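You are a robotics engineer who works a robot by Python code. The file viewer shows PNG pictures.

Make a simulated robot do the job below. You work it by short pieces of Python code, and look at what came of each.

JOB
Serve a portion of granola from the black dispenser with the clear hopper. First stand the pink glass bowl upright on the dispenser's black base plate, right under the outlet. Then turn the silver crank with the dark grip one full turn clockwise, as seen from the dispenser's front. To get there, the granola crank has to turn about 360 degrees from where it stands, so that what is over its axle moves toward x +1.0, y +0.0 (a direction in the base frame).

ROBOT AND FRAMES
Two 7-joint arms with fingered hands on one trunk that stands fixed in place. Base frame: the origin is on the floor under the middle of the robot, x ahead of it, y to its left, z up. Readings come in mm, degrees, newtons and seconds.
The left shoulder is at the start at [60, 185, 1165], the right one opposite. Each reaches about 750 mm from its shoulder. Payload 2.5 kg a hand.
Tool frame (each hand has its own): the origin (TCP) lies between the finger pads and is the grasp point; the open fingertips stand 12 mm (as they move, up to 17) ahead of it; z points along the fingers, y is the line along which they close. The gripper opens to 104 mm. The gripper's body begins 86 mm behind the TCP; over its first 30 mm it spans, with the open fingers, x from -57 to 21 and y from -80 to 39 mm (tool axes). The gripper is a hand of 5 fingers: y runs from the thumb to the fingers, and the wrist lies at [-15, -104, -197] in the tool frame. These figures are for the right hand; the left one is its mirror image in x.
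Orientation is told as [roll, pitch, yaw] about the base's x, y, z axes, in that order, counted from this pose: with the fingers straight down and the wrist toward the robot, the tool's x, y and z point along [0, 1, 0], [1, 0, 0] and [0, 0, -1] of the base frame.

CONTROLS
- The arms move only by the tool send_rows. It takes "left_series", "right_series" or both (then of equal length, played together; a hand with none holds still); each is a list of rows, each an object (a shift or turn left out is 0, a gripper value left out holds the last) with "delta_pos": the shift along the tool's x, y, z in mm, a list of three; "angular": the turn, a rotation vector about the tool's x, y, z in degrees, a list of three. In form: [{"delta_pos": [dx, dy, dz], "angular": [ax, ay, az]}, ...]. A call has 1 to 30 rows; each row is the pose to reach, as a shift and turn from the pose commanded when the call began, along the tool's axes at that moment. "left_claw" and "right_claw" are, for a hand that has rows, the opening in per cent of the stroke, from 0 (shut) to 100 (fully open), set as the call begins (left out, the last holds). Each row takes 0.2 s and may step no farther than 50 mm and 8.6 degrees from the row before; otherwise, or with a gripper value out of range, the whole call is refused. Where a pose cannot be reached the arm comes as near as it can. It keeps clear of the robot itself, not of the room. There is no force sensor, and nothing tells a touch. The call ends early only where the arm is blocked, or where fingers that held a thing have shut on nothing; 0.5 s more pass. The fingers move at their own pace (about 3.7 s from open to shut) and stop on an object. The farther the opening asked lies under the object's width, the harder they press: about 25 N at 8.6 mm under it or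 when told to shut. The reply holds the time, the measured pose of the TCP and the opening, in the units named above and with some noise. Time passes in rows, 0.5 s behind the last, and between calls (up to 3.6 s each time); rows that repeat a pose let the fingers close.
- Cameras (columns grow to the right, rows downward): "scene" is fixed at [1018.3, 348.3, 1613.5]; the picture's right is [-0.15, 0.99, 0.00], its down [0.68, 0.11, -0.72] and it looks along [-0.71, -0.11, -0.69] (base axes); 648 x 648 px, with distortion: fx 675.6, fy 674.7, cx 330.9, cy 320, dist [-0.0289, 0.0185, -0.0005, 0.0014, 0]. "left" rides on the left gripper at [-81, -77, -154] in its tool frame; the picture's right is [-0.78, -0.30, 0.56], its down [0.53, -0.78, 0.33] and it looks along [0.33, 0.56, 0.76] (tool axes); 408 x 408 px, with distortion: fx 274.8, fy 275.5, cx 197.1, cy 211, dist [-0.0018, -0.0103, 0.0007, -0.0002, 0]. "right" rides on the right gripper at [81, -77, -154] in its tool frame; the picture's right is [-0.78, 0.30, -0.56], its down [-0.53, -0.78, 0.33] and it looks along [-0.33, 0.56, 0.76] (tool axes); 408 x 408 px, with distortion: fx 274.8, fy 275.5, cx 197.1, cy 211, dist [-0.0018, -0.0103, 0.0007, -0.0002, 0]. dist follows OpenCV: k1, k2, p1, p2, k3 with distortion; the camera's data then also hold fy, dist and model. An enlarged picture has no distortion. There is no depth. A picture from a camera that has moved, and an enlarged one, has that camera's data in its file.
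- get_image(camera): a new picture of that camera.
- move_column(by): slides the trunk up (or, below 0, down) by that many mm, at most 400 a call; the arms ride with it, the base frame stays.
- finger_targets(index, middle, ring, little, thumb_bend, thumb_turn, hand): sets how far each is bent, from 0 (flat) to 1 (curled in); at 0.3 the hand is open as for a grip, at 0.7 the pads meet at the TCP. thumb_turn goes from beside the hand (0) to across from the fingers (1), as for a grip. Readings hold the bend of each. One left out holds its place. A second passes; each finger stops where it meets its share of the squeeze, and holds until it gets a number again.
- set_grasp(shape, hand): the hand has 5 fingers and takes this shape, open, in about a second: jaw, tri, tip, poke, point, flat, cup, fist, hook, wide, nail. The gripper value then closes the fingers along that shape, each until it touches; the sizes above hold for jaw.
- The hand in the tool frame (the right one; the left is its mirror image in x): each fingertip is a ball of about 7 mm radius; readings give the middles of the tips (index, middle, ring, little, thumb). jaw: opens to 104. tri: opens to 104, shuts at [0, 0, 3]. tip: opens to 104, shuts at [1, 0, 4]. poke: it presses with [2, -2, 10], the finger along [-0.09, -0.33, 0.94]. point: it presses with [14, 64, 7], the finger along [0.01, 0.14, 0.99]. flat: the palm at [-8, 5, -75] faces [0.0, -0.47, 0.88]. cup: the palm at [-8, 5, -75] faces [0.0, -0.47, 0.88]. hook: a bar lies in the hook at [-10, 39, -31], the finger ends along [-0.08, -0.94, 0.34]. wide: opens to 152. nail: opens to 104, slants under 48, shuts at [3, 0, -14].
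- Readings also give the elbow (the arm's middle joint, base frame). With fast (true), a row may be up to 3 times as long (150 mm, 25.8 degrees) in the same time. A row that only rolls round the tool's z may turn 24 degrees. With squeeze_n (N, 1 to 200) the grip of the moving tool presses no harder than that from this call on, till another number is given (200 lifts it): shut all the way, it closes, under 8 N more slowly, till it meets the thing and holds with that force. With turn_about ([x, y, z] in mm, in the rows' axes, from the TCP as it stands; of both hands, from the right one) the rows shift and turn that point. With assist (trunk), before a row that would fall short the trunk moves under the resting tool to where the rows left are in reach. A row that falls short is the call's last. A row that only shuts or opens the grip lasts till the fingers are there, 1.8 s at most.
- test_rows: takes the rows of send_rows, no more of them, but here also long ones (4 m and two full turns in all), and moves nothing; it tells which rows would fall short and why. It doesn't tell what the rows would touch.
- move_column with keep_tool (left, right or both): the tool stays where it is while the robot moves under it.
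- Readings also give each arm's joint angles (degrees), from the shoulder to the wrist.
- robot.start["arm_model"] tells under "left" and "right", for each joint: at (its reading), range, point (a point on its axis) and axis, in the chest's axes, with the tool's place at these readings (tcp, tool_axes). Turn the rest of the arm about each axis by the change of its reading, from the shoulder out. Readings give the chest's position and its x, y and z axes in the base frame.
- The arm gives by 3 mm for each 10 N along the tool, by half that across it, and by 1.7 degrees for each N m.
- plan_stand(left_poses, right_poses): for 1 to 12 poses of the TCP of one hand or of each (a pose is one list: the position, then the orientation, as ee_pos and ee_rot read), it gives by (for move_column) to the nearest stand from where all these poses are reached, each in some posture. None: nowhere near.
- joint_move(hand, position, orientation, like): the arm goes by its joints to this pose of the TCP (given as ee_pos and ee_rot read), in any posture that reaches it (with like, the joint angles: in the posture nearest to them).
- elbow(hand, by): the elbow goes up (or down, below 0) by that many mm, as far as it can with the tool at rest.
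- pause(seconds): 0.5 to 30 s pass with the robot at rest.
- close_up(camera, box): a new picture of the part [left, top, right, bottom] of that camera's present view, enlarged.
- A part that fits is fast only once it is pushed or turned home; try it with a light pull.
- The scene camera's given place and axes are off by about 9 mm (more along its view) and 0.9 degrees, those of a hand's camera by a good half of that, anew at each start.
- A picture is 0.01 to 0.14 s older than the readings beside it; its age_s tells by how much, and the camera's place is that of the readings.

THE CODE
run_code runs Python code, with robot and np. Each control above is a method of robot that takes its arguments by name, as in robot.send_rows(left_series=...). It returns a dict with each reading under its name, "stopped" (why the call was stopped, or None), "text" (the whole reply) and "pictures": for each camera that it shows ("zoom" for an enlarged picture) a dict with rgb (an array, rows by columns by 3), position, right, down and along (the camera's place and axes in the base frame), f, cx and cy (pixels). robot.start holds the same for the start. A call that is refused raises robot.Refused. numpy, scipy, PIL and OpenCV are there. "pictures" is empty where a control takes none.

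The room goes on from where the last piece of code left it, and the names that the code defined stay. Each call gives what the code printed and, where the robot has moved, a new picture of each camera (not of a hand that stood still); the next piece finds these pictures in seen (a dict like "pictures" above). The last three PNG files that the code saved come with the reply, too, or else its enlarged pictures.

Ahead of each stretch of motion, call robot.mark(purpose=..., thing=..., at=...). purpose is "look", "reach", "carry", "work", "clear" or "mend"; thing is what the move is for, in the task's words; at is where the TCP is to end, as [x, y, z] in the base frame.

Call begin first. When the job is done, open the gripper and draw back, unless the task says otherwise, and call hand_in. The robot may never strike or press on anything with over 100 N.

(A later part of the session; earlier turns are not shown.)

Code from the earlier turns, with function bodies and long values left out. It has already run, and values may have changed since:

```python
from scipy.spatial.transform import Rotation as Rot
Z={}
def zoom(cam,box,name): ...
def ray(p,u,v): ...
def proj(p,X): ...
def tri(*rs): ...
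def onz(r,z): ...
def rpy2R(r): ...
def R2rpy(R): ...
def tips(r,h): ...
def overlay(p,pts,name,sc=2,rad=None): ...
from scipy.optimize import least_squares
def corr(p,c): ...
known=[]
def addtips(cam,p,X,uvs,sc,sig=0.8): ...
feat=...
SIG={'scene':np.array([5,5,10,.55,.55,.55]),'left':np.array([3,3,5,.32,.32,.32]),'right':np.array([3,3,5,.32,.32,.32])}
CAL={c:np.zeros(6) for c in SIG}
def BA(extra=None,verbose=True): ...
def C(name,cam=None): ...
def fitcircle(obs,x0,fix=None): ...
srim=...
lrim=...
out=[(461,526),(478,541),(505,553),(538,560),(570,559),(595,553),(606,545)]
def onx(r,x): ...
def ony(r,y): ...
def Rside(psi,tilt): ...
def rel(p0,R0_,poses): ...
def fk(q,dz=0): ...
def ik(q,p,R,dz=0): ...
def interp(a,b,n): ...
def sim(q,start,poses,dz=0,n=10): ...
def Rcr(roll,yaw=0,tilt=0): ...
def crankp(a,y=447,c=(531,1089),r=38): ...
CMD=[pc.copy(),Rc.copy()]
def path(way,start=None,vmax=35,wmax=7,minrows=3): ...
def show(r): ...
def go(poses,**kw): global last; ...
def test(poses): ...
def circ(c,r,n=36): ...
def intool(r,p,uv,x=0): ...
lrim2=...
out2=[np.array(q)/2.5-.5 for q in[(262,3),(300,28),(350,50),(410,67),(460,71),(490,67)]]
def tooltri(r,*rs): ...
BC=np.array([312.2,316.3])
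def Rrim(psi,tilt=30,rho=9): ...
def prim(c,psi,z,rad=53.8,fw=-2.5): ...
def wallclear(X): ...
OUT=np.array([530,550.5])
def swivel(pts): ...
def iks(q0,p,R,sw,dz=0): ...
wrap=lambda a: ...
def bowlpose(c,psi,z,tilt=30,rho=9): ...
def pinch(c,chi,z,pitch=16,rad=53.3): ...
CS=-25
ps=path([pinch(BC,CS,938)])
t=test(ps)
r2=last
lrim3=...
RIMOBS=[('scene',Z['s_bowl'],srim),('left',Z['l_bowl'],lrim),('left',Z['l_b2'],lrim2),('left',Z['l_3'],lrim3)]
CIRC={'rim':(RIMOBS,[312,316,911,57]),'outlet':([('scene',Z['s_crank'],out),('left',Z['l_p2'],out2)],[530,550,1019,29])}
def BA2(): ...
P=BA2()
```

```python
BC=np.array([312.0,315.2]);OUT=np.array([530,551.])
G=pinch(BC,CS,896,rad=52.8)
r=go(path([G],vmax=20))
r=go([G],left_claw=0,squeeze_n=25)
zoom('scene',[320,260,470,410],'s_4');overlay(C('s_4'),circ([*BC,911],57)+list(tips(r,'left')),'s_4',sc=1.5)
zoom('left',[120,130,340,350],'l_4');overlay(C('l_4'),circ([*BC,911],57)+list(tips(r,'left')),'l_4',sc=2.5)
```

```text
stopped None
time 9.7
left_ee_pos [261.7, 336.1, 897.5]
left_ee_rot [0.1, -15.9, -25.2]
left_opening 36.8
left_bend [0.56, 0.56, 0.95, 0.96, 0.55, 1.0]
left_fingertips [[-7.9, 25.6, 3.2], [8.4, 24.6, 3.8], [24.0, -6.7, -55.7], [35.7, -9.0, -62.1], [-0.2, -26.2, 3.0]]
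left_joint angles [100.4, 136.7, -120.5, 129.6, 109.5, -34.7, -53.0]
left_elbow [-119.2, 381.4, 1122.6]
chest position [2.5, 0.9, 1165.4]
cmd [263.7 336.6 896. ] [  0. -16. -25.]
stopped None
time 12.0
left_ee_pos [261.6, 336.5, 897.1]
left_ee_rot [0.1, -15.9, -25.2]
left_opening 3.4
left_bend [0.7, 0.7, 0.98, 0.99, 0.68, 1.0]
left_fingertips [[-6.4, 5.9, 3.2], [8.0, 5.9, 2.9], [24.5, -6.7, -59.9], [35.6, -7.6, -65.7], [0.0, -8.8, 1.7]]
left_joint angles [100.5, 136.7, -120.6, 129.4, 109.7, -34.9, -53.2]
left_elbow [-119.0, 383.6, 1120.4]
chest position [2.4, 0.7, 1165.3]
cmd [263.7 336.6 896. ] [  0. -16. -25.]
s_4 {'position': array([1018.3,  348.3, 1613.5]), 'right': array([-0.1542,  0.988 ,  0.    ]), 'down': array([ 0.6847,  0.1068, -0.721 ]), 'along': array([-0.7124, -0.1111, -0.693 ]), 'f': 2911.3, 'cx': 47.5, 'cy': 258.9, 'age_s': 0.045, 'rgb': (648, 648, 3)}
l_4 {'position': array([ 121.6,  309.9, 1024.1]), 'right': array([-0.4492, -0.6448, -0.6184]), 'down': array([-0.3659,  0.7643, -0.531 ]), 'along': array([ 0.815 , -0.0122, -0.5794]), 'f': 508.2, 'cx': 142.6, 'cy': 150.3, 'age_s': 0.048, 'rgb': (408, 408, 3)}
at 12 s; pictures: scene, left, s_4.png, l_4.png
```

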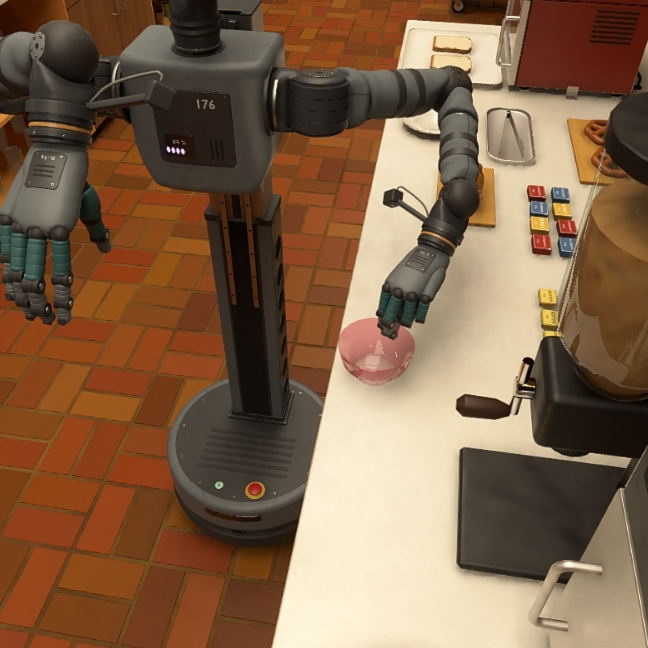

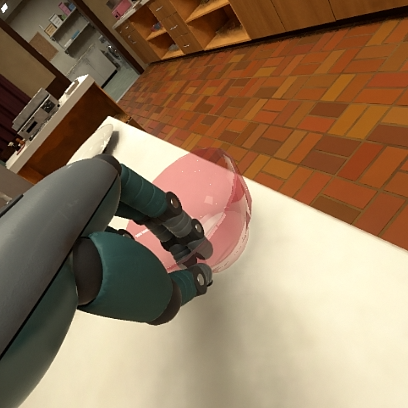

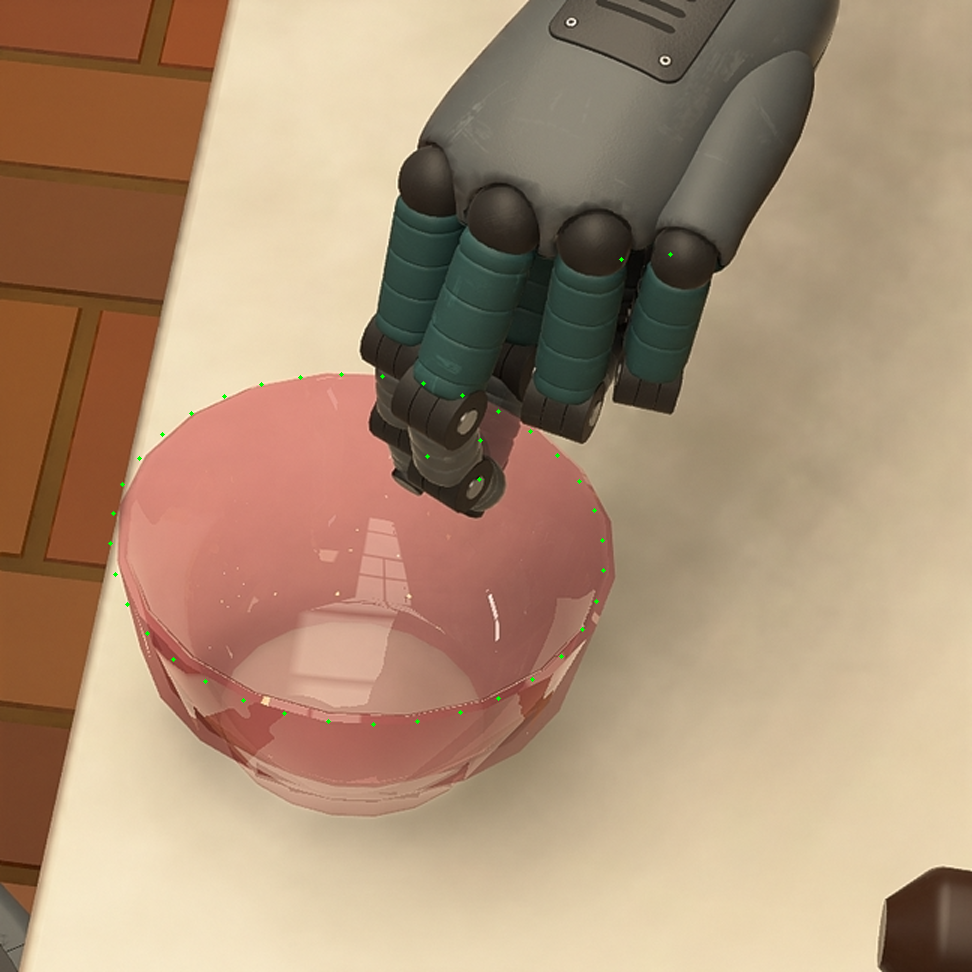

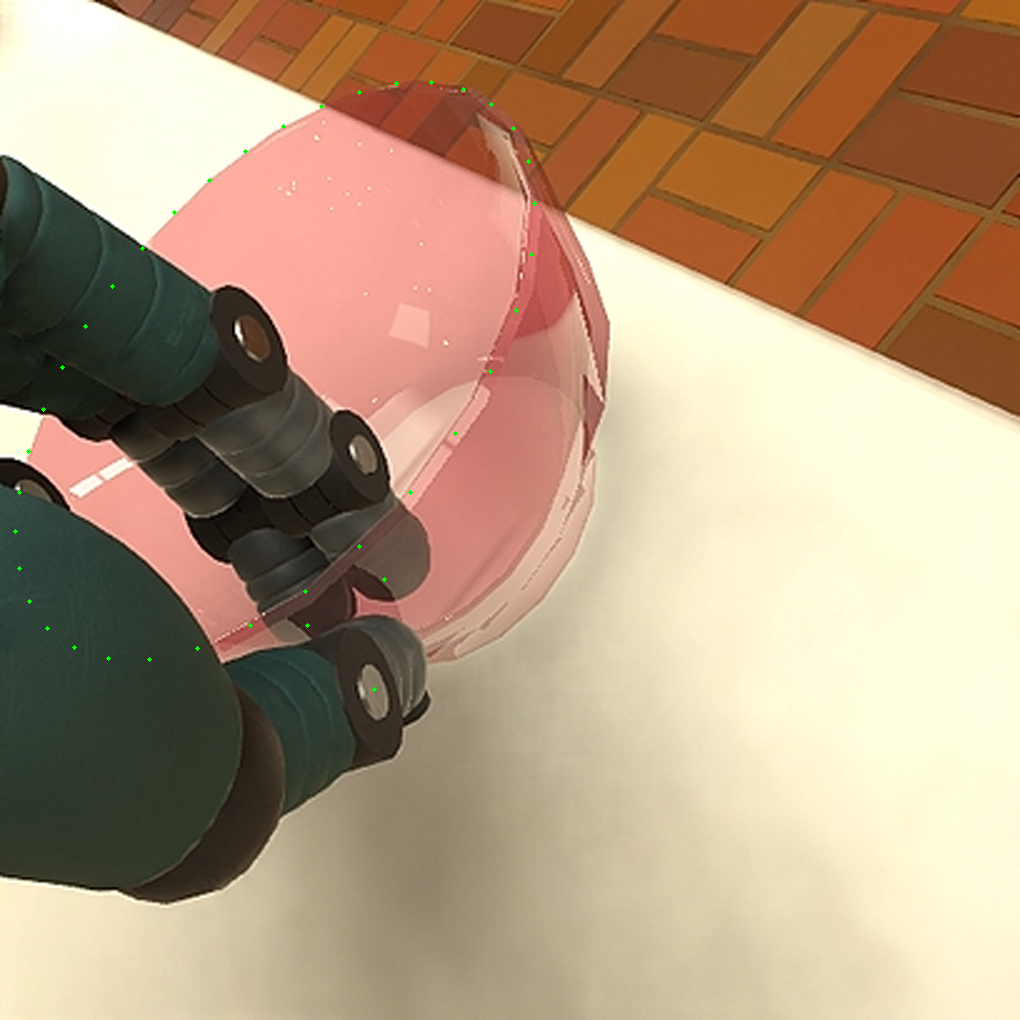

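```python
r4=last
def T(r): return np.array(r['left_ee_pos']),rpy2R(r['left_ee_rot'])
p4,R4=T(r4)
RIMT=[R4.T@(X-p4) for X in circ([311.5,317,911],57)+circ([311.5,317,850],32,18)]
robot.mark(purpose='carry',thing='pink glass bowl',at=pinch(OUT,10,909)[0].tolist())
ps=path([pinch(BC+[1,2],CS,914),pinch(BC+[28,36],-20,936)],vmax=14)
print(len(ps),test(ps))
r=go(ps)
p,R=T(r);pts=[p+R@x for x in RIMT]
zoom('scene',[335,255,485,405],'s_5');overlay(C('s_5'),pts,'s_5',sc=1.5)
zoom('left',[120,130,340,350],'l_5');overlay(C('l_5'),pts,'l_5',sc=2.5)
```

```text
7 every row is in reach
left fingertips at the last pose, as now bent (base frame): [[292.0, 359.0, 936.0], [297.0, 373.0, 936.0], [275.0, 399.0, 993.0], [276.0, 410.0, 998.0], [281.0, 370.0, 932.0]]
stopped None
time 13.9
left_ee_pos [286.0, 368.7, 936.4]
left_ee_rot [0.1, -15.7, -20.2]
left_opening 3.1
left_bend [0.7, 0.71, 1.0, 1.0, 0.68, 1.0]
left_fingertips [[-1.3, 7.0, 3.8], [10.6, 4.4, 2.6], [24.6, -4.8, -65.3], [37.0, -4.8, -71.2], [-2.0, -5.7, 1.1]]
left_joint angles [97.6, 132.4, -109.4, 126.8, 110.5, -36.4, -42.7]
left_elbow [-104.5, 395.3, 1139.9]
chest position [2.7, 1.1, 1165.3]
cmd [289.6 368.5 936. ] [  0. -16. -20.]
s_5 {'position': array([1018.3,  348.3, 1613.5]), 'right': array([-0.1542,  0.988 ,  0.    ]), 'down': array([ 0.6847,  0.1068, -0.721 ]), 'along': array([-0.7124, -0.1111, -0.693 ]), 'f': 2911.3, 'cx': -17.2, 'cy': 280.5, 'age_s': 0.038, 'rgb': (648, 648, 3)}
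l_5 {'position': array([ 146.8,  331.5, 1061.4]), 'right': array([-0.3929, -0.6827, -0.6161]), 'down': array([-0.4323,  0.7285, -0.5314]), 'along': array([ 0.8116,  0.0576, -0.5813]), 'f': 508.2, 'cx': 142.6, 'cy': 150.3, 'age_s': 0.041, 'rgb': (408, 408, 3)}
at 14 s; pictures: scene, left, s_5.png, l_5.png
```

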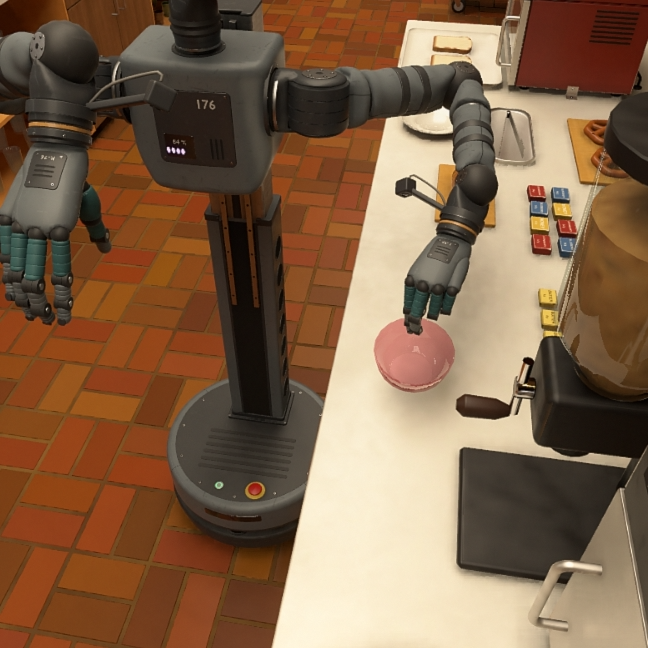

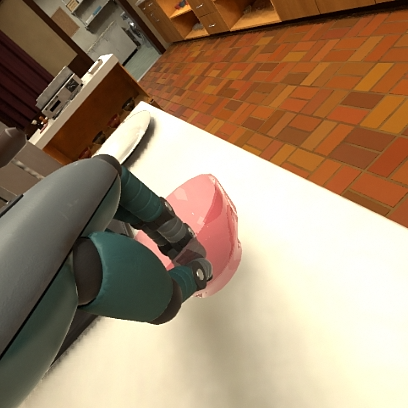

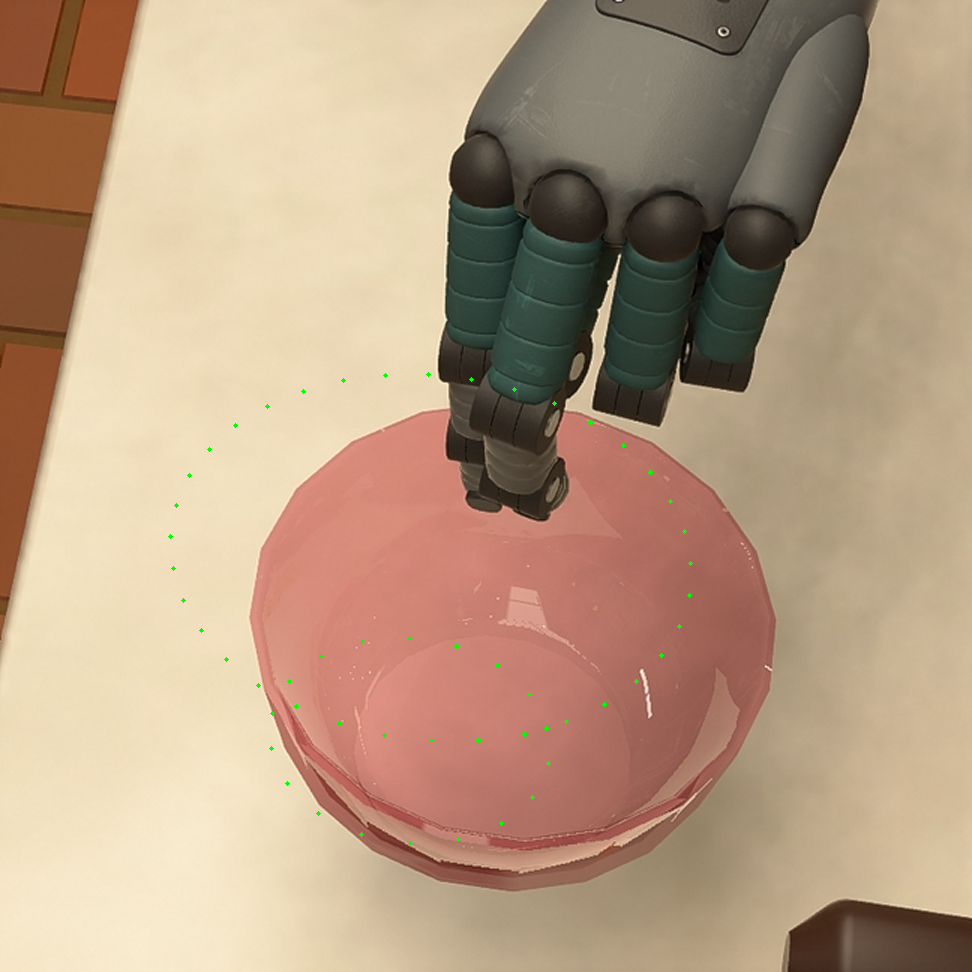

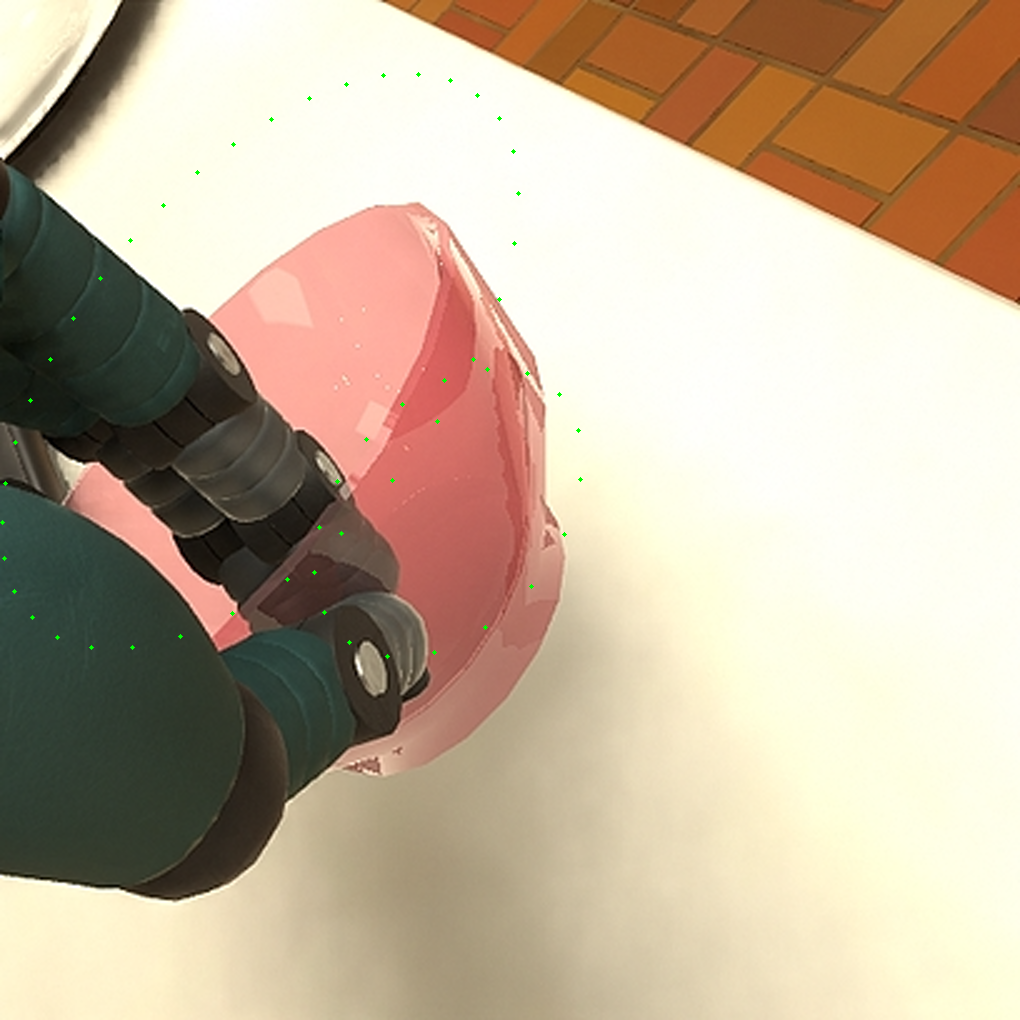

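```python
def fitrim(obs,x0,rad=57):
    rs=[ray(p,*uv) for p,uvs in obs for uv in uvs]
    def nrm(x): n=np.array([x[3],x[4],1]);return n/np.linalg.norm(n)
    def f(x):
        n=nrm(x);r=[]
        for o,d in rs:
            X=o+d*((x[:3]-o)@n)/(d@n);e=X-x[:3];rr=np.linalg.norm(e);e/=rr
            nn=np.cross(d,np.cross(n,e));nn/=np.linalg.norm(nn);r.append((rr-rad)*abs(nn@e))
        return r
    o=least_squares(f,x0);return o.x[:3],nrm(o.x),np.round(o.fun,1)
s5=[np.array(q)/1.5-.5 for q in[(251,618),(261,549),(297,490),(352,443),(421,413),(653,441),(713,486),(757,549),(775,622),(768,692),(732,760),(670,811),(590,841),(503,846),(418,829),(342,788),(283,725)]]
l5=[np.array(q)/2.5-.5 for q in[(215,315),(262,272),(322,232),(375,207),(418,203),(444,226),(448,275),(424,358),(380,450),(80,470),(228,628)]]
c5,n5,e=fitrim([(C('s_5'),s5),(C('l_5'),l5)],[340,365,935,.3,0]);print(c5,n5,e,np.degrees(np.arccos(n5[2])))
r5=last;p5,R5=T(r5);print('tool',R5.T@(c5-p5),R5.T@n5)
foot=c5-61*n5;print('foot',foot,'lowest',foot[2]-32*np.hypot(*n5[:2]))
def circ3(c,n,r,k=36):
    a=np.cross(n,[0,1,0]);a/=np.linalg.norm(a);b=np.cross(n,a)
    return [c+r*(a*np.cos(t)+b*np.sin(t)) for t in np.linspace(0,2*np.pi,k,endpoint=False)]
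g=robot.get_image(camera='left');print(g['text'])
zoom('left',[120,130,340,350],'l_5b');overlay(C('l_5b'),circ3(c5,n5,57)+circ3(foot,n5,32),'l_5b',sc=2.5)
zoom('scene',[335,255,485,405],'s_5b');overlay(C('s_5b'),circ3(c5,n5,57)+circ3(foot,n5,32),'s_5b',sc=1.5)
```

```text
[341.39224897 372.87760116 936.10463113] [ 0.23210824 -0.00607284  0.972671  ] [ 0.3  0.7  0.3  0.2  0.2  0.7  1.1  1.1  0.9  1.1  1.2  0.8  0.5  0.1  0.4  0.5  0.6 -0.2  0.3  0.3  0.8  1.5  1.1  0.4  0.3  1.   0.1  0.5] 13.425903625994104
tool [23.02309132 48.57713342 14.0014362 ] [ 0.07597755  0.47492895 -0.87673822]
foot [327.23364606 373.24804429 876.77169984] lowest 869.3416942330934
taken
l_5b {'position': array([ 146.8,  331.5, 1061.4]), 'right': array([-0.3929, -0.6827, -0.6161]), 'down': array([-0.4323,  0.7285, -0.5314]), 'along': array([ 0.8116,  0.0576, -0.5813]), 'f': 508.2, 'cx': 142.6, 'cy': 150.3, 'age_s': 0.041, 'rgb': (408, 408, 3)}
s_5b {'position': array([1018.3,  348.3, 1613.5]), 'right': array([-0.1542,  0.988 ,  0.    ]), 'down': array([ 0.6847,  0.1068, -0.721 ]), 'along': array([-0.7124, -0.1111, -0.693 ]), 'f': 2911.3, 'cx': -17.2, 'cy': 280.5, 'age_s': 0.038, 'rgb': (648, 648, 3)}
at 14 s; pictures: l_5b.png, s_5b.png
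```

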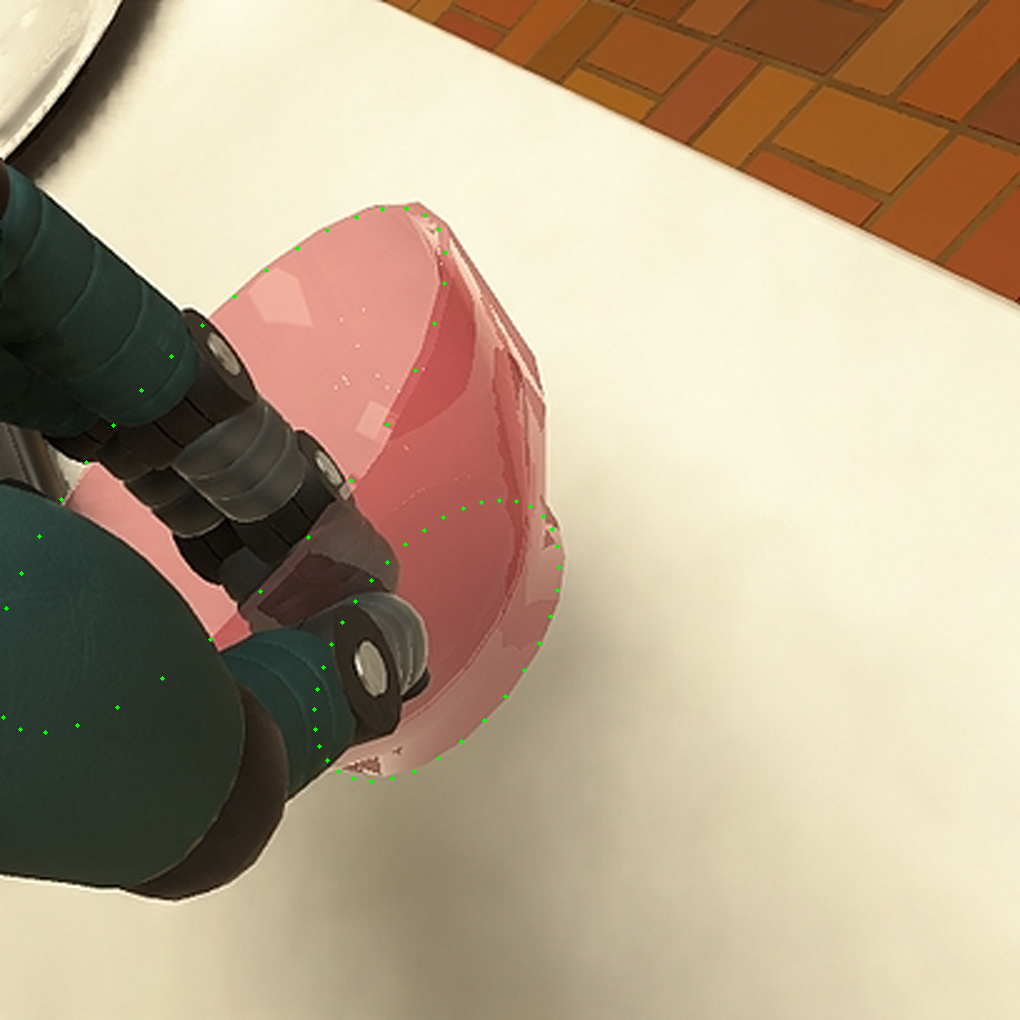

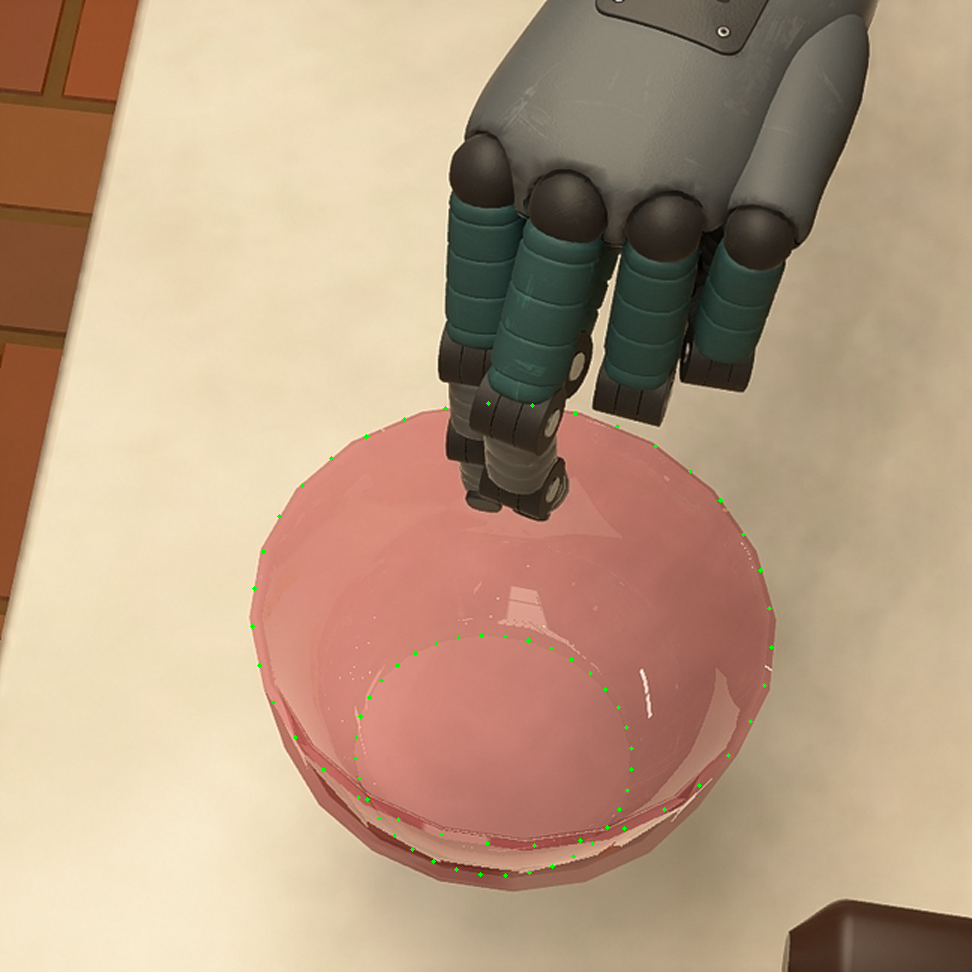

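```python
FT=R5.T@(foot-p5);NT=R5.T@n5
def held(fpos,dyaw,lev=1.0):
    n=R5@NT;ax=np.cross(n,[0,0,1]);an=np.arcsin(np.linalg.norm(ax));ax/=np.linalg.norm(ax)
    R=Rot.from_euler('z',dyaw,degrees=True).as_matrix()@Rot.from_rotvec(ax*an*lev).as_matrix()@R5
    return (np.array(fpos,float)-R@FT,R)
for dy in(0,15,30,45):
  for lev in(1.0,0.7):
    poses=[held([400,435,886],dy*.5,lev),held([*OUT,873],dy,lev),held([*OUT,863],dy,lev),held([OUT[0]-12,OUT[1]-5,896],dy,lev),held([OUT[0]-90,OUT[1]-40,915],dy,lev)]
    print('---',dy,lev,R2rpy(poses[1][1]).round(0));q1=sim(np.array(last['left_joint angles']),tuple(CMD),poses)
    Rk=Rcr(0);ps=[(crankp(0,380),Rk)]+[(crankp(a),Rk) for a in(0,90,180,270,360)]
    print(test(poses+ps).split('\n')[0])
```

```text
--- 0 1.0 [  5. -28. -22.]
[346. 431. 934.] q [ 120.  128. -123.  105.  125.  -39.  -67.] e0.000 elb [ -66.  409. 1080.] wr [ 173.  499. 1059.] cam [ 184.  395. 1027.]
[476. 547. 921.] q [ 43.  75. -55.  39. 162. -54. -96.] e0.000 elb [ 126.  442. 1112.] wr [ 303.  615. 1046.] cam [ 314.  511. 1014.]
[476. 547. 911.] q [ 42.  74. -54.  37. 162. -55. -98.] e0.000 elb [ 130.  440. 1106.] wr [ 303.  615. 1036.] cam [ 314.  511. 1004.]
[464. 542. 944.] q [ 35.  82. -48.  50. 163. -51. -93.] e0.000 elb [ 100.  450. 1130.] wr [ 291.  610. 1069.] cam [ 302.  506. 1037.]
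[386. 507. 963.] q [-66.  70.  60.  81. 146. -45. -81.] e0.000 elb [  -4.  445. 1126.] wr [ 213.  575. 1088.] cam [ 224.  471. 1056.]
left hand would fall short: row 2, 3, 4 (row 2: joint 3, 5 at its end (1 is at the shoulder); short by 55.0 mm and 0.0 degrees; another posture of the arm reaches the last pose; with assist the robot looks for a place from which the rows are in reach)
--- 0 0.7 [  3. -25. -21.]
[350. 431. 938.] q [ 115.  123. -120.  106.  123.  -39.  -61.] e0.000 elb [ -57.  420. 1099.] wr [ 186.  498. 1075.] cam [ 194.  395. 1042.]
[480. 547. 925.] q [ 57.  75. -70.  37. 160. -55. -91.] e0.000 elb [ 138.  441. 1122.] wr [ 316.  614. 1062.] cam [ 324.  511. 1029.]
[480. 547. 915.] q [ 55.  73. -68.  35. 160. -56. -93.] e0.000 elb [ 142.  438. 1116.] wr [ 316.  614. 1052.] cam [ 324.  511. 1019.]
[468. 542. 948.] q [ 57.  82. -71.  48. 160. -52. -88.] e0.000 elb [ 112.  449. 1139.] wr [ 304.  609. 1085.] cam [ 312.  506. 1052.]
[390. 507. 967.] q [ 81. 104. -97.  80. 160. -42. -85.] e0.000 elb [  12.  451. 1170.] wr [ 226.  574. 1104.] cam [ 234.  471. 1071.]
left hand would fall short: row 2, 3, 4 (row 2: joint 3, 5 at its end (1 is at the shoulder); short by 49.0 mm and 0.0 degrees; another posture of the arm reaches the last pose; with assist the robot looks for a place from which the rows are in reach)
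--- 15 1.0 [  5. -28.  -7.]
[347. 424. 934.] q [ 114.  129. -122.  114.  116.  -27.  -55.] e0.000 elb [ -79.  406. 1093.] wr [ 167.  468. 1059.] cam [ 191.  367. 1027.]
[479. 533. 921.] q [ -7.  84. -12.  70. 164. -21. -86.] e0.000 elb [  75.  453. 1132.] wr [ 294.  554. 1046.] cam [ 331.  456. 1014.]
[479. 533. 911.] q [ -3.  83. -15.  69. 164. -22. -88.] e0.000 elb [  77.  452. 1124.] wr [ 294.  554. 1036.] cam [ 331.  456. 1004.]
[467. 528. 944.] q [-61.  85.  43.  77. 160. -20. -80.] e0.000 elb [  57.  455. 1147.] wr [ 282.  549. 1069.] cam [ 319.  451. 1037.]
[389. 493. 963.] q [-66.  62.  62. 100. 116. -26. -47.] e0.000 elb [ -37.  432. 1112.] wr [ 204.  514. 1088.] cam [ 241.  416. 1056.]
left hand would fall short: row 2, 3 (row 2: joint 3, 5 at its end (1 is at the shoulder); short by 18.0 mm and 1.0 degrees; another posture of the arm reaches the last pose; with assist the robot looks for a place from which the rows are in reach)
--- 15 0.7 [  3. -25.  -6.]
[351. 424. 938.] q [ 108.  124. -118.  113.  113.  -27.  -47.] e0.000 elb [ -68.  418. 1113.] wr [ 179.  470. 1075.] cam [ 201.  368. 1042.]
[482. 534. 925.] q [ 60.  87. -82.  68. 164. -23. -80.] e0.000 elb [  90.  454. 1151.] wr [ 307.  557. 1062.] cam [ 341.  459. 1029.]
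[482. 534. 915.] q [ 43.  86. -65.  67. 164. -23. -82.] e0.000 elb [  92.  453. 1143.] wr [ 307.  557. 1052.] cam [ 341.  459. 1019.]
[470. 529. 948.] q [ 50.  92. -70.  74. 157. -22. -73.] e0.000 elb [  71.  455. 1164.] wr [ 295.  552. 1085.] cam [ 329.  454. 1052.]
[392. 494. 967.] q [ 63. 111. -87.  99. 163. -16. -77.] e0.000 elb [  -8.  444. 1201.] wr [ 217.  517. 1104.] cam [ 251.  419. 1071.]
left hand would fall short: row 2, 3 (row 2: joint 3, 5 at its end (1 is at the shoulder); short by 8.0 mm and 0.0 degrees; another posture of the arm reaches the last pose; with assist the robot looks for a place from which the rows are in reach)
--- 30 1.0 [  5. -28.   8.]
[349. 417. 934.] q [  98.  125. -119.  121.   95.   -8.  -26.] e0.000 elb [ -78.  416. 1137.] wr [ 164.  438. 1059.] cam [ 201.  340. 1027.]
[485. 520. 921.] q [ 122.   91. -147.   87.   -2.   -7.   91.] e0.000 elb [  73.  455. 1154.] wr [ 302.  493. 1046.] cam [ 362.  408. 1014.]
[485. 520. 911.] q [ 118.   89. -147.   86.  -26.   -8.  117.] e0.000 elb [  79.  455. 1157.] wr [ 302.  493. 1036.] cam [ 362.  408. 1004.]
[473. 515. 944.] q [ 126.   99. -140.   93.   44.  -13.   38.] e0.000 elb [  45.  454. 1136.] wr [ 290.  488. 1069.] cam [ 350.  403. 1037.]
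[395. 480. 963.] q [ 120.  121. -123.  115.   52.  -26.   19.] e0.000 elb [ -43.  425. 1094.] wr [ 212.  453. 1088.] cam [ 272.  368. 1056.]
every row is in reach
--- 30 0.7 [  3. -25.   9.]
[352. 418. 938.] q [  94.  122. -113.  121.   89.  -13.  -16.] e0.000 elb [ -68.  423. 1148.] wr [ 177.  441. 1075.] cam [ 211.  343. 1042.]
[488. 522. 925.] q [ 111.   90. -134.   84.   51.   -8.   40.] e0.000 elb [  80.  455. 1158.] wr [ 313.  499. 1062.] cam [ 372.  413. 1029.]
[488. 522. 915.] q [ 108.   88. -133.   83.   36.   -6.   56.] e0.000 elb [  85.  454. 1159.] wr [ 313.  499. 1051.] cam [ 372.  413. 1019.]
[476. 517. 948.] q [ 115.   95. -130.   90.   62.  -15.   25.] e0.000 elb [  56.  455. 1150.] wr [ 301.  494. 1085.] cam [ 360.  408. 1052.]
[398. 482. 967.] q [ 116.  117. -119.  113.   58.  -29.   18.] e0.000 elb [ -32.  434. 1111.] wr [ 223.  459. 1104.] cam [ 282.  373. 1071.]
every row is in reach
--- 45 1.0 [  5. -28.  23.]
[352. 410. 934.] q [ 115.  132. -127.  128.   50.  -22.   13.] e0.000 elb [ -89.  396. 1083.] wr [ 166.  407. 1059.] cam [ 215.  315. 1027.]
[495. 510. 921.] q [ 118.   84. -147.   95.    2.  -33.  101.] e0.000 elb [ 101.  453. 1168.] wr [ 325.  435. 1046.] cam [ 405.  370. 1014.]
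[495. 510. 911.] q [ 116.   83. -147.   94.   -2.  -33.  106.] e0.000 elb [ 107.  452. 1169.] wr [ 325.  435. 1036.] cam [ 405.  370. 1004.]
[483. 505. 944.] q [ 127.   92. -147.  101.   11.  -36.   84.] e0.000 elb [  73.  455. 1154.] wr [ 313.  430. 1069.] cam [ 393.  365. 1037.]
[405. 470. 963.] q [ 140.  124. -139.  123.   22.  -50.   45.] e0.000 elb [ -17.  417. 1049.] wr [ 235.  395. 1088.] cam [ 315.  330. 1056.]
every row is in reach
--- 45 0.7 [  3. -25.  24.]
[355. 412. 938.] q [ 109.  126. -122.  127.   52.  -24.   18.] e0.000 elb [ -76.  412. 1108.] wr [ 178.  411. 1075.] cam [ 225.  319. 1042.]
[497. 512. 925.] q [ 121.   84. -147.   93.   15.  -30.   90.] e0.000 elb [ 103.  452. 1172.] wr [ 334.  444. 1061.] cam [ 413.  377. 1029.]
[497. 512. 915.] q [ 119.   82. -147.   92.   11.  -29.   95.] e0.000 elb [ 109.  451. 1173.] wr [ 334.  444. 1051.] cam [ 413.  377. 1019.]
[485. 507. 948.] q [ 130.   90. -147.   98.   23.  -34.   74.] e0.000 elb [  77.  455. 1158.] wr [ 322.  439. 1084.] cam [ 401.  372. 1052.]
[407. 472. 967.] q [ 146.  123. -139.  121.   30.  -55.   38.] e0.000 elb [  -4.  417. 1042.] wr [ 244.  404. 1104.] cam [ 323.  337. 1071.]
every row is in reach
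at 14 s; pictures: scene
```

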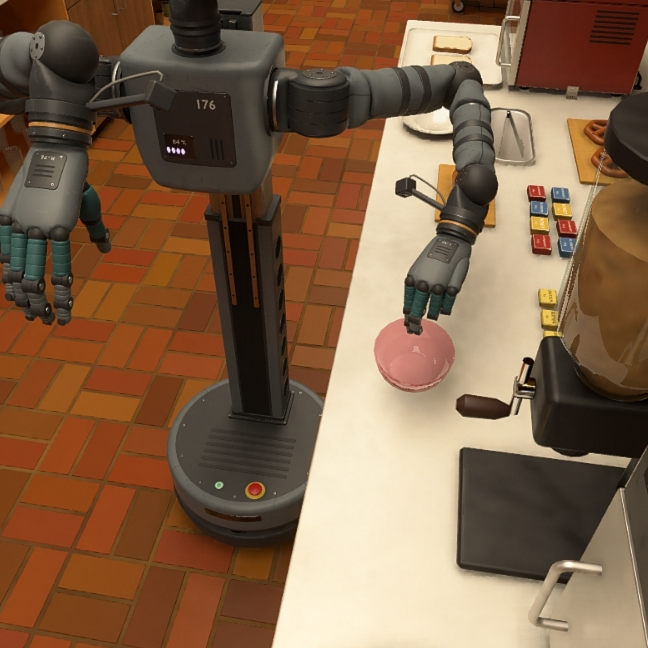

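```python
DY=38;LEV=0.85
ps=path([held([415,450,890],25,0.45),held([524,546,879],DY,LEV)],vmax=24,wmax=4)
q=np.array(last['left_joint angles'])
for p,R in ps:
    q,e=ik(q,p,R);print(p.round(0),q.round(0),round(e,4))
t=test(ps);print(len(ps),t)
if t.startswith('every'):
    robot.mark(purpose='carry',thing='pink glass bowl',at=held([*OUT,864],DY,LEV)[0].tolist())
    r=go(ps)
    p,R=T(r);f6=p+R@FT;n6=R@NT;pts=circ3(f6+61*n6,n6,57)+circ3(f6,n6,32);print(f6,n6)
    zoom('scene',[448,370,648,570],'s_6');overlay(C('s_6'),pts,'s_6',sc=1.5)
    zoom('left',[0,0,330,330],'l_6');overlay(C('l_6'),pts+circ(P['outlet'][:3],28.6)+[P['gtip'],P['groot'],P['pl_near'],P['pl_far']],'l_6',sc=2.5)
```

```text
[293. 370. 937.] [  97.  131. -109.  126.  109.  -35.  -40.] 0.0
[300. 375. 939.] [  96.  130. -109.  126.  106.  -32.  -35.] 0.0
[311. 383. 941.] [  94.  128. -108.  127.  101.  -27.  -27.] 0.0001
[324. 391. 943.] [  91.  126. -107.  126.   93.  -23.  -17.] 0.0
[336. 400. 944.] [  90.  123. -107.  126.   81.  -20.   -3.] 0.0
[350. 409. 945.] [  92.  121. -108.  125.   68.  -21.   11.] 0.0
[364. 419. 945.] [  99.  120. -112.  124.   57.  -24.   22.] 0.0001
[379. 430. 945.] [ 104.  117. -116.  122.   50.  -26.   29.] 0.0
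[395. 441. 944.] [ 108.  115. -120.  119.   45.  -27.   34.] 0.0
[412. 454. 942.] [ 112.  111. -124.  115.   41.  -27.   39.] 0.0
[430. 468. 940.] [ 116.  108. -128.  110.   36.  -27.   45.] 0.0
[449. 482. 937.] [ 119.  103. -134.  105.   30.  -26.   53.] 0.0
[468. 497. 933.] [ 121.   97. -139.  100.   23.  -24.   65.] 0.0001
[480. 506. 930.] [ 121.   93. -141.   96.   17.  -23.   74.] 0.0
[485. 510. 929.] [ 120.   91. -142.   94.   15.  -22.   79.] 0.0
15 every row is in reach
left fingertips at the last pose, as now bent (base frame): [[492.0, 511.0, 930.0], [485.0, 521.0, 931.0], [446.0, 519.0, 988.0], [440.0, 530.0, 994.0], [480.0, 506.0, 927.0]]
stopped None
time 18.0
left_ee_pos [484.2, 509.6, 930.7]
left_ee_rot [4.2, -26.3, 16.2]
left_opening 1.6
left_bend [0.71, 0.7, 1.0, 1.0, 0.68, 1.0]
left_fingertips [[-8.4, 5.8, 2.5], [8.2, 7.0, 4.4], [24.6, -4.8, -65.3], [37.0, -4.8, -71.2], [-0.9, -8.2, 2.1]]
left_joint angles [120.9, 93.1, -140.8, 96.3, 17.2, -23.5, 74.4]
left_elbow [67.7, 457.3, 1150.8]
chest position [4.8, 3.2, 1164.9]
cmd [485.5 510.5 929.3] [  4.2 -26.5  16.3]
[522.64594224 545.01359125 880.25974292] [0.03123679 0.02111601 0.99928894]
s_6 {'position': array([1018.3,  348.3, 1613.5]), 'right': array([-0.1542,  0.988 ,  0.    ]), 'down': array([ 0.6847,  0.1068, -0.721 ]), 'along': array([-0.7124, -0.1111, -0.693 ]), 'f': 2166.1, 'cx': -375.3, 'cy': -160.9, 'age_s': 0.023, 'rgb': (648, 648, 3)}
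l_6 {'position': array([ 380.7,  379.6, 1028.6]), 'right': array([ 0.2104, -0.7022, -0.6802]), 'down': array([-0.6996,  0.3778, -0.6065]), 'along': array([ 0.6829,  0.6034, -0.4118]), 'f': 335.2, 'cx': 244.1, 'cy': 261.8, 'age_s': 0.026, 'rgb': (408, 408, 3)}
at 18 s; pictures: scene, left, s_6.png, l_6.png
```

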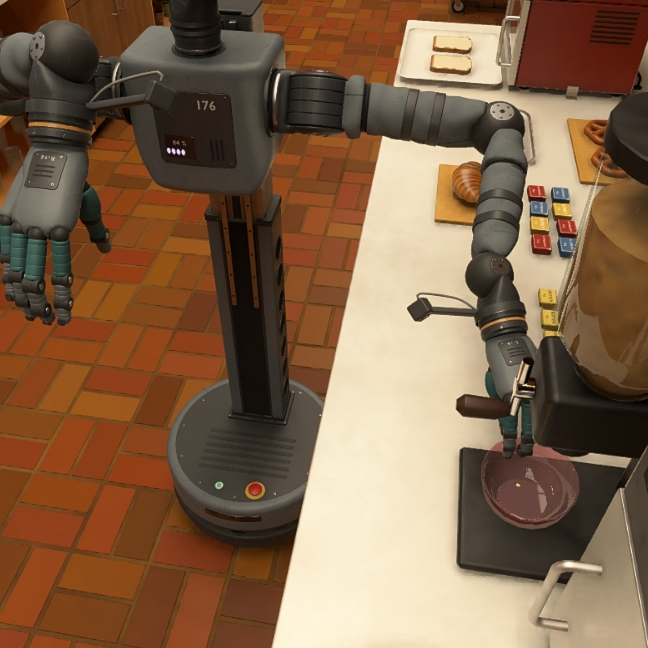

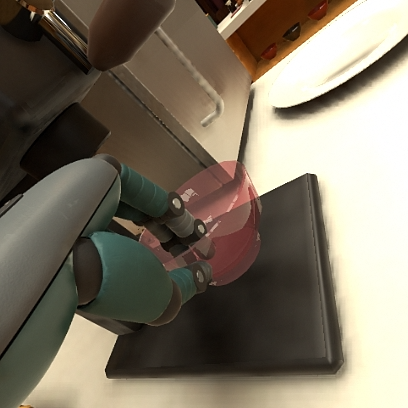

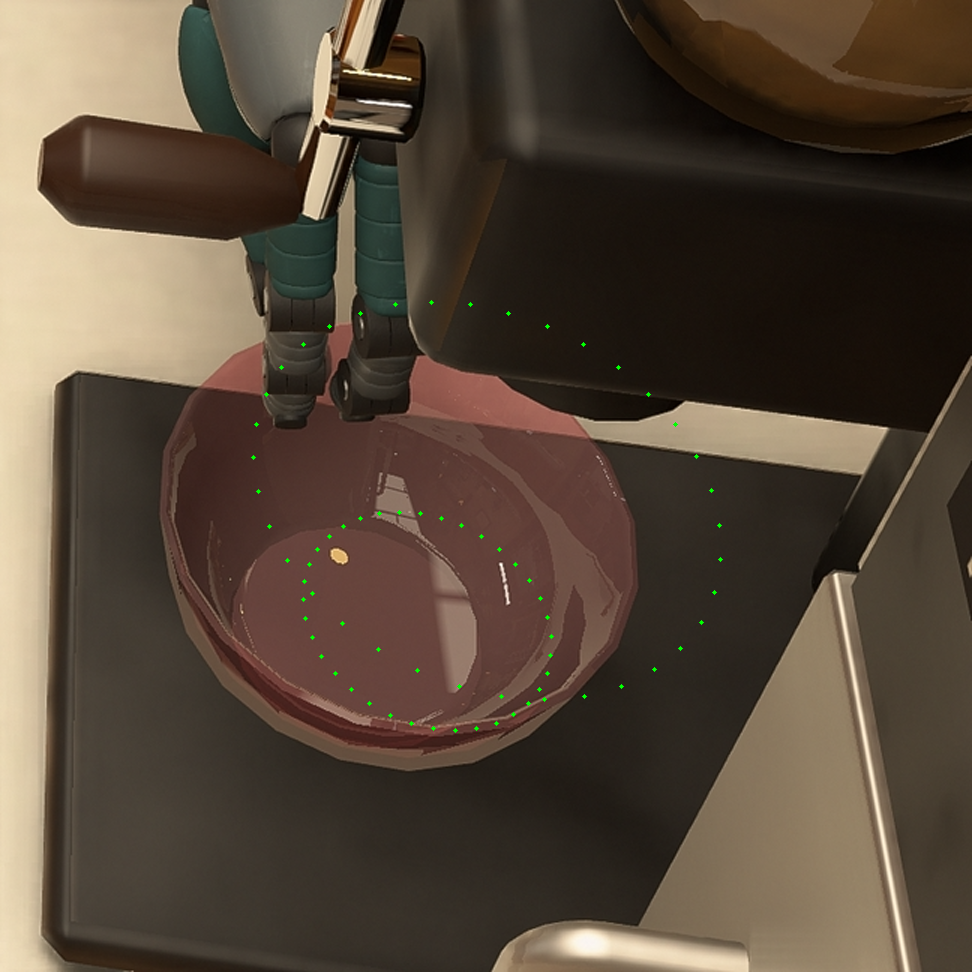

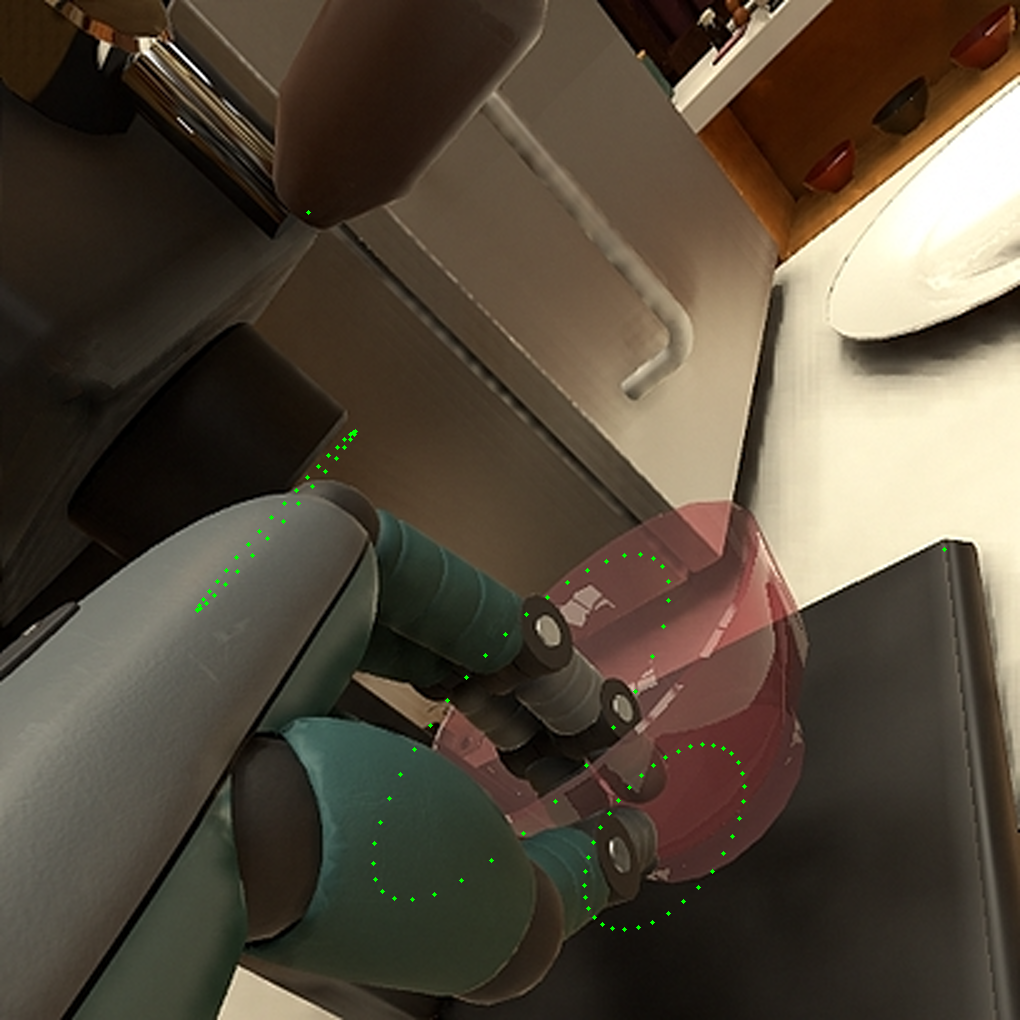

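```python
r6=last
s6=[np.array(q)/1.5-.5 for q in[(160,505),(165,447),(189,393),(232,353),(345,324),(555,409),(603,458),(631,520),(637,580),(620,637),(585,685),(528,718),(457,734),(385,731),(312,709),(248,668),(197,620)]]
l6=[np.array(q)/2.5-.5 for q in[(555,588),(600,550),(650,520),(700,502),(735,502),(755,520),(755,558),(738,610),(700,662),(642,730),(450,706),(436,740)]]
c6,n6,e=fitrim([(C('s_6'),s6),(C('l_6'),l6)],[535,525,940,.1,0],rad=57.4);print(c6,n6,e,np.degrees(np.arccos(n6[2])))
f6=c6-61*n6;print('foot',f6,'lowest',f6[2]-32*np.hypot(*n6[:2]))
a=ray(C('l_6'),243/2.5-.5,322/2.5-.5);b=ray(C('l_6'),68/2.5-.5,512/2.5-.5);m=(a[1]+b[1]);m/=np.linalg.norm(m)
X=onx((a[0],m),530);print('spout top',X,np.linalg.norm(X-a[0])*np.linalg.norm(np.cross(m,a[1])))
overlay(C('s_6'),circ3(c6,n6,57.4)+circ3(f6,n6,32),'s_6',sc=1.5)
overlay(C('l_6'),circ3(c6,n6,57.4)+circ3(f6,n6,32),'l_6',sc=2.5)
```

```text
[536.86882199 523.26047782 941.37191851] [ 0.07110599 -0.03697466  0.99678323] [-0.5 -0.2  0.7  0.9 -0.2 -1.5  0.   0.3  0.5  0.2  0.3 -0.3 -0.4 -0.1  0.3  0.2  1.2 -0.3  0.2 -0.  -0.3 -0.4 -0.6 -0.7  0.2 -0.3  0.4  0.8 -0.1] 4.5968881858250015
foot [532.53135661 525.51593187 880.56814132] lowest 878.0035081103018
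spout top [ 530.   549.1 1051.6] 28.699903292789095
at 18 s; pictures: s_6.png, l_6.png
```

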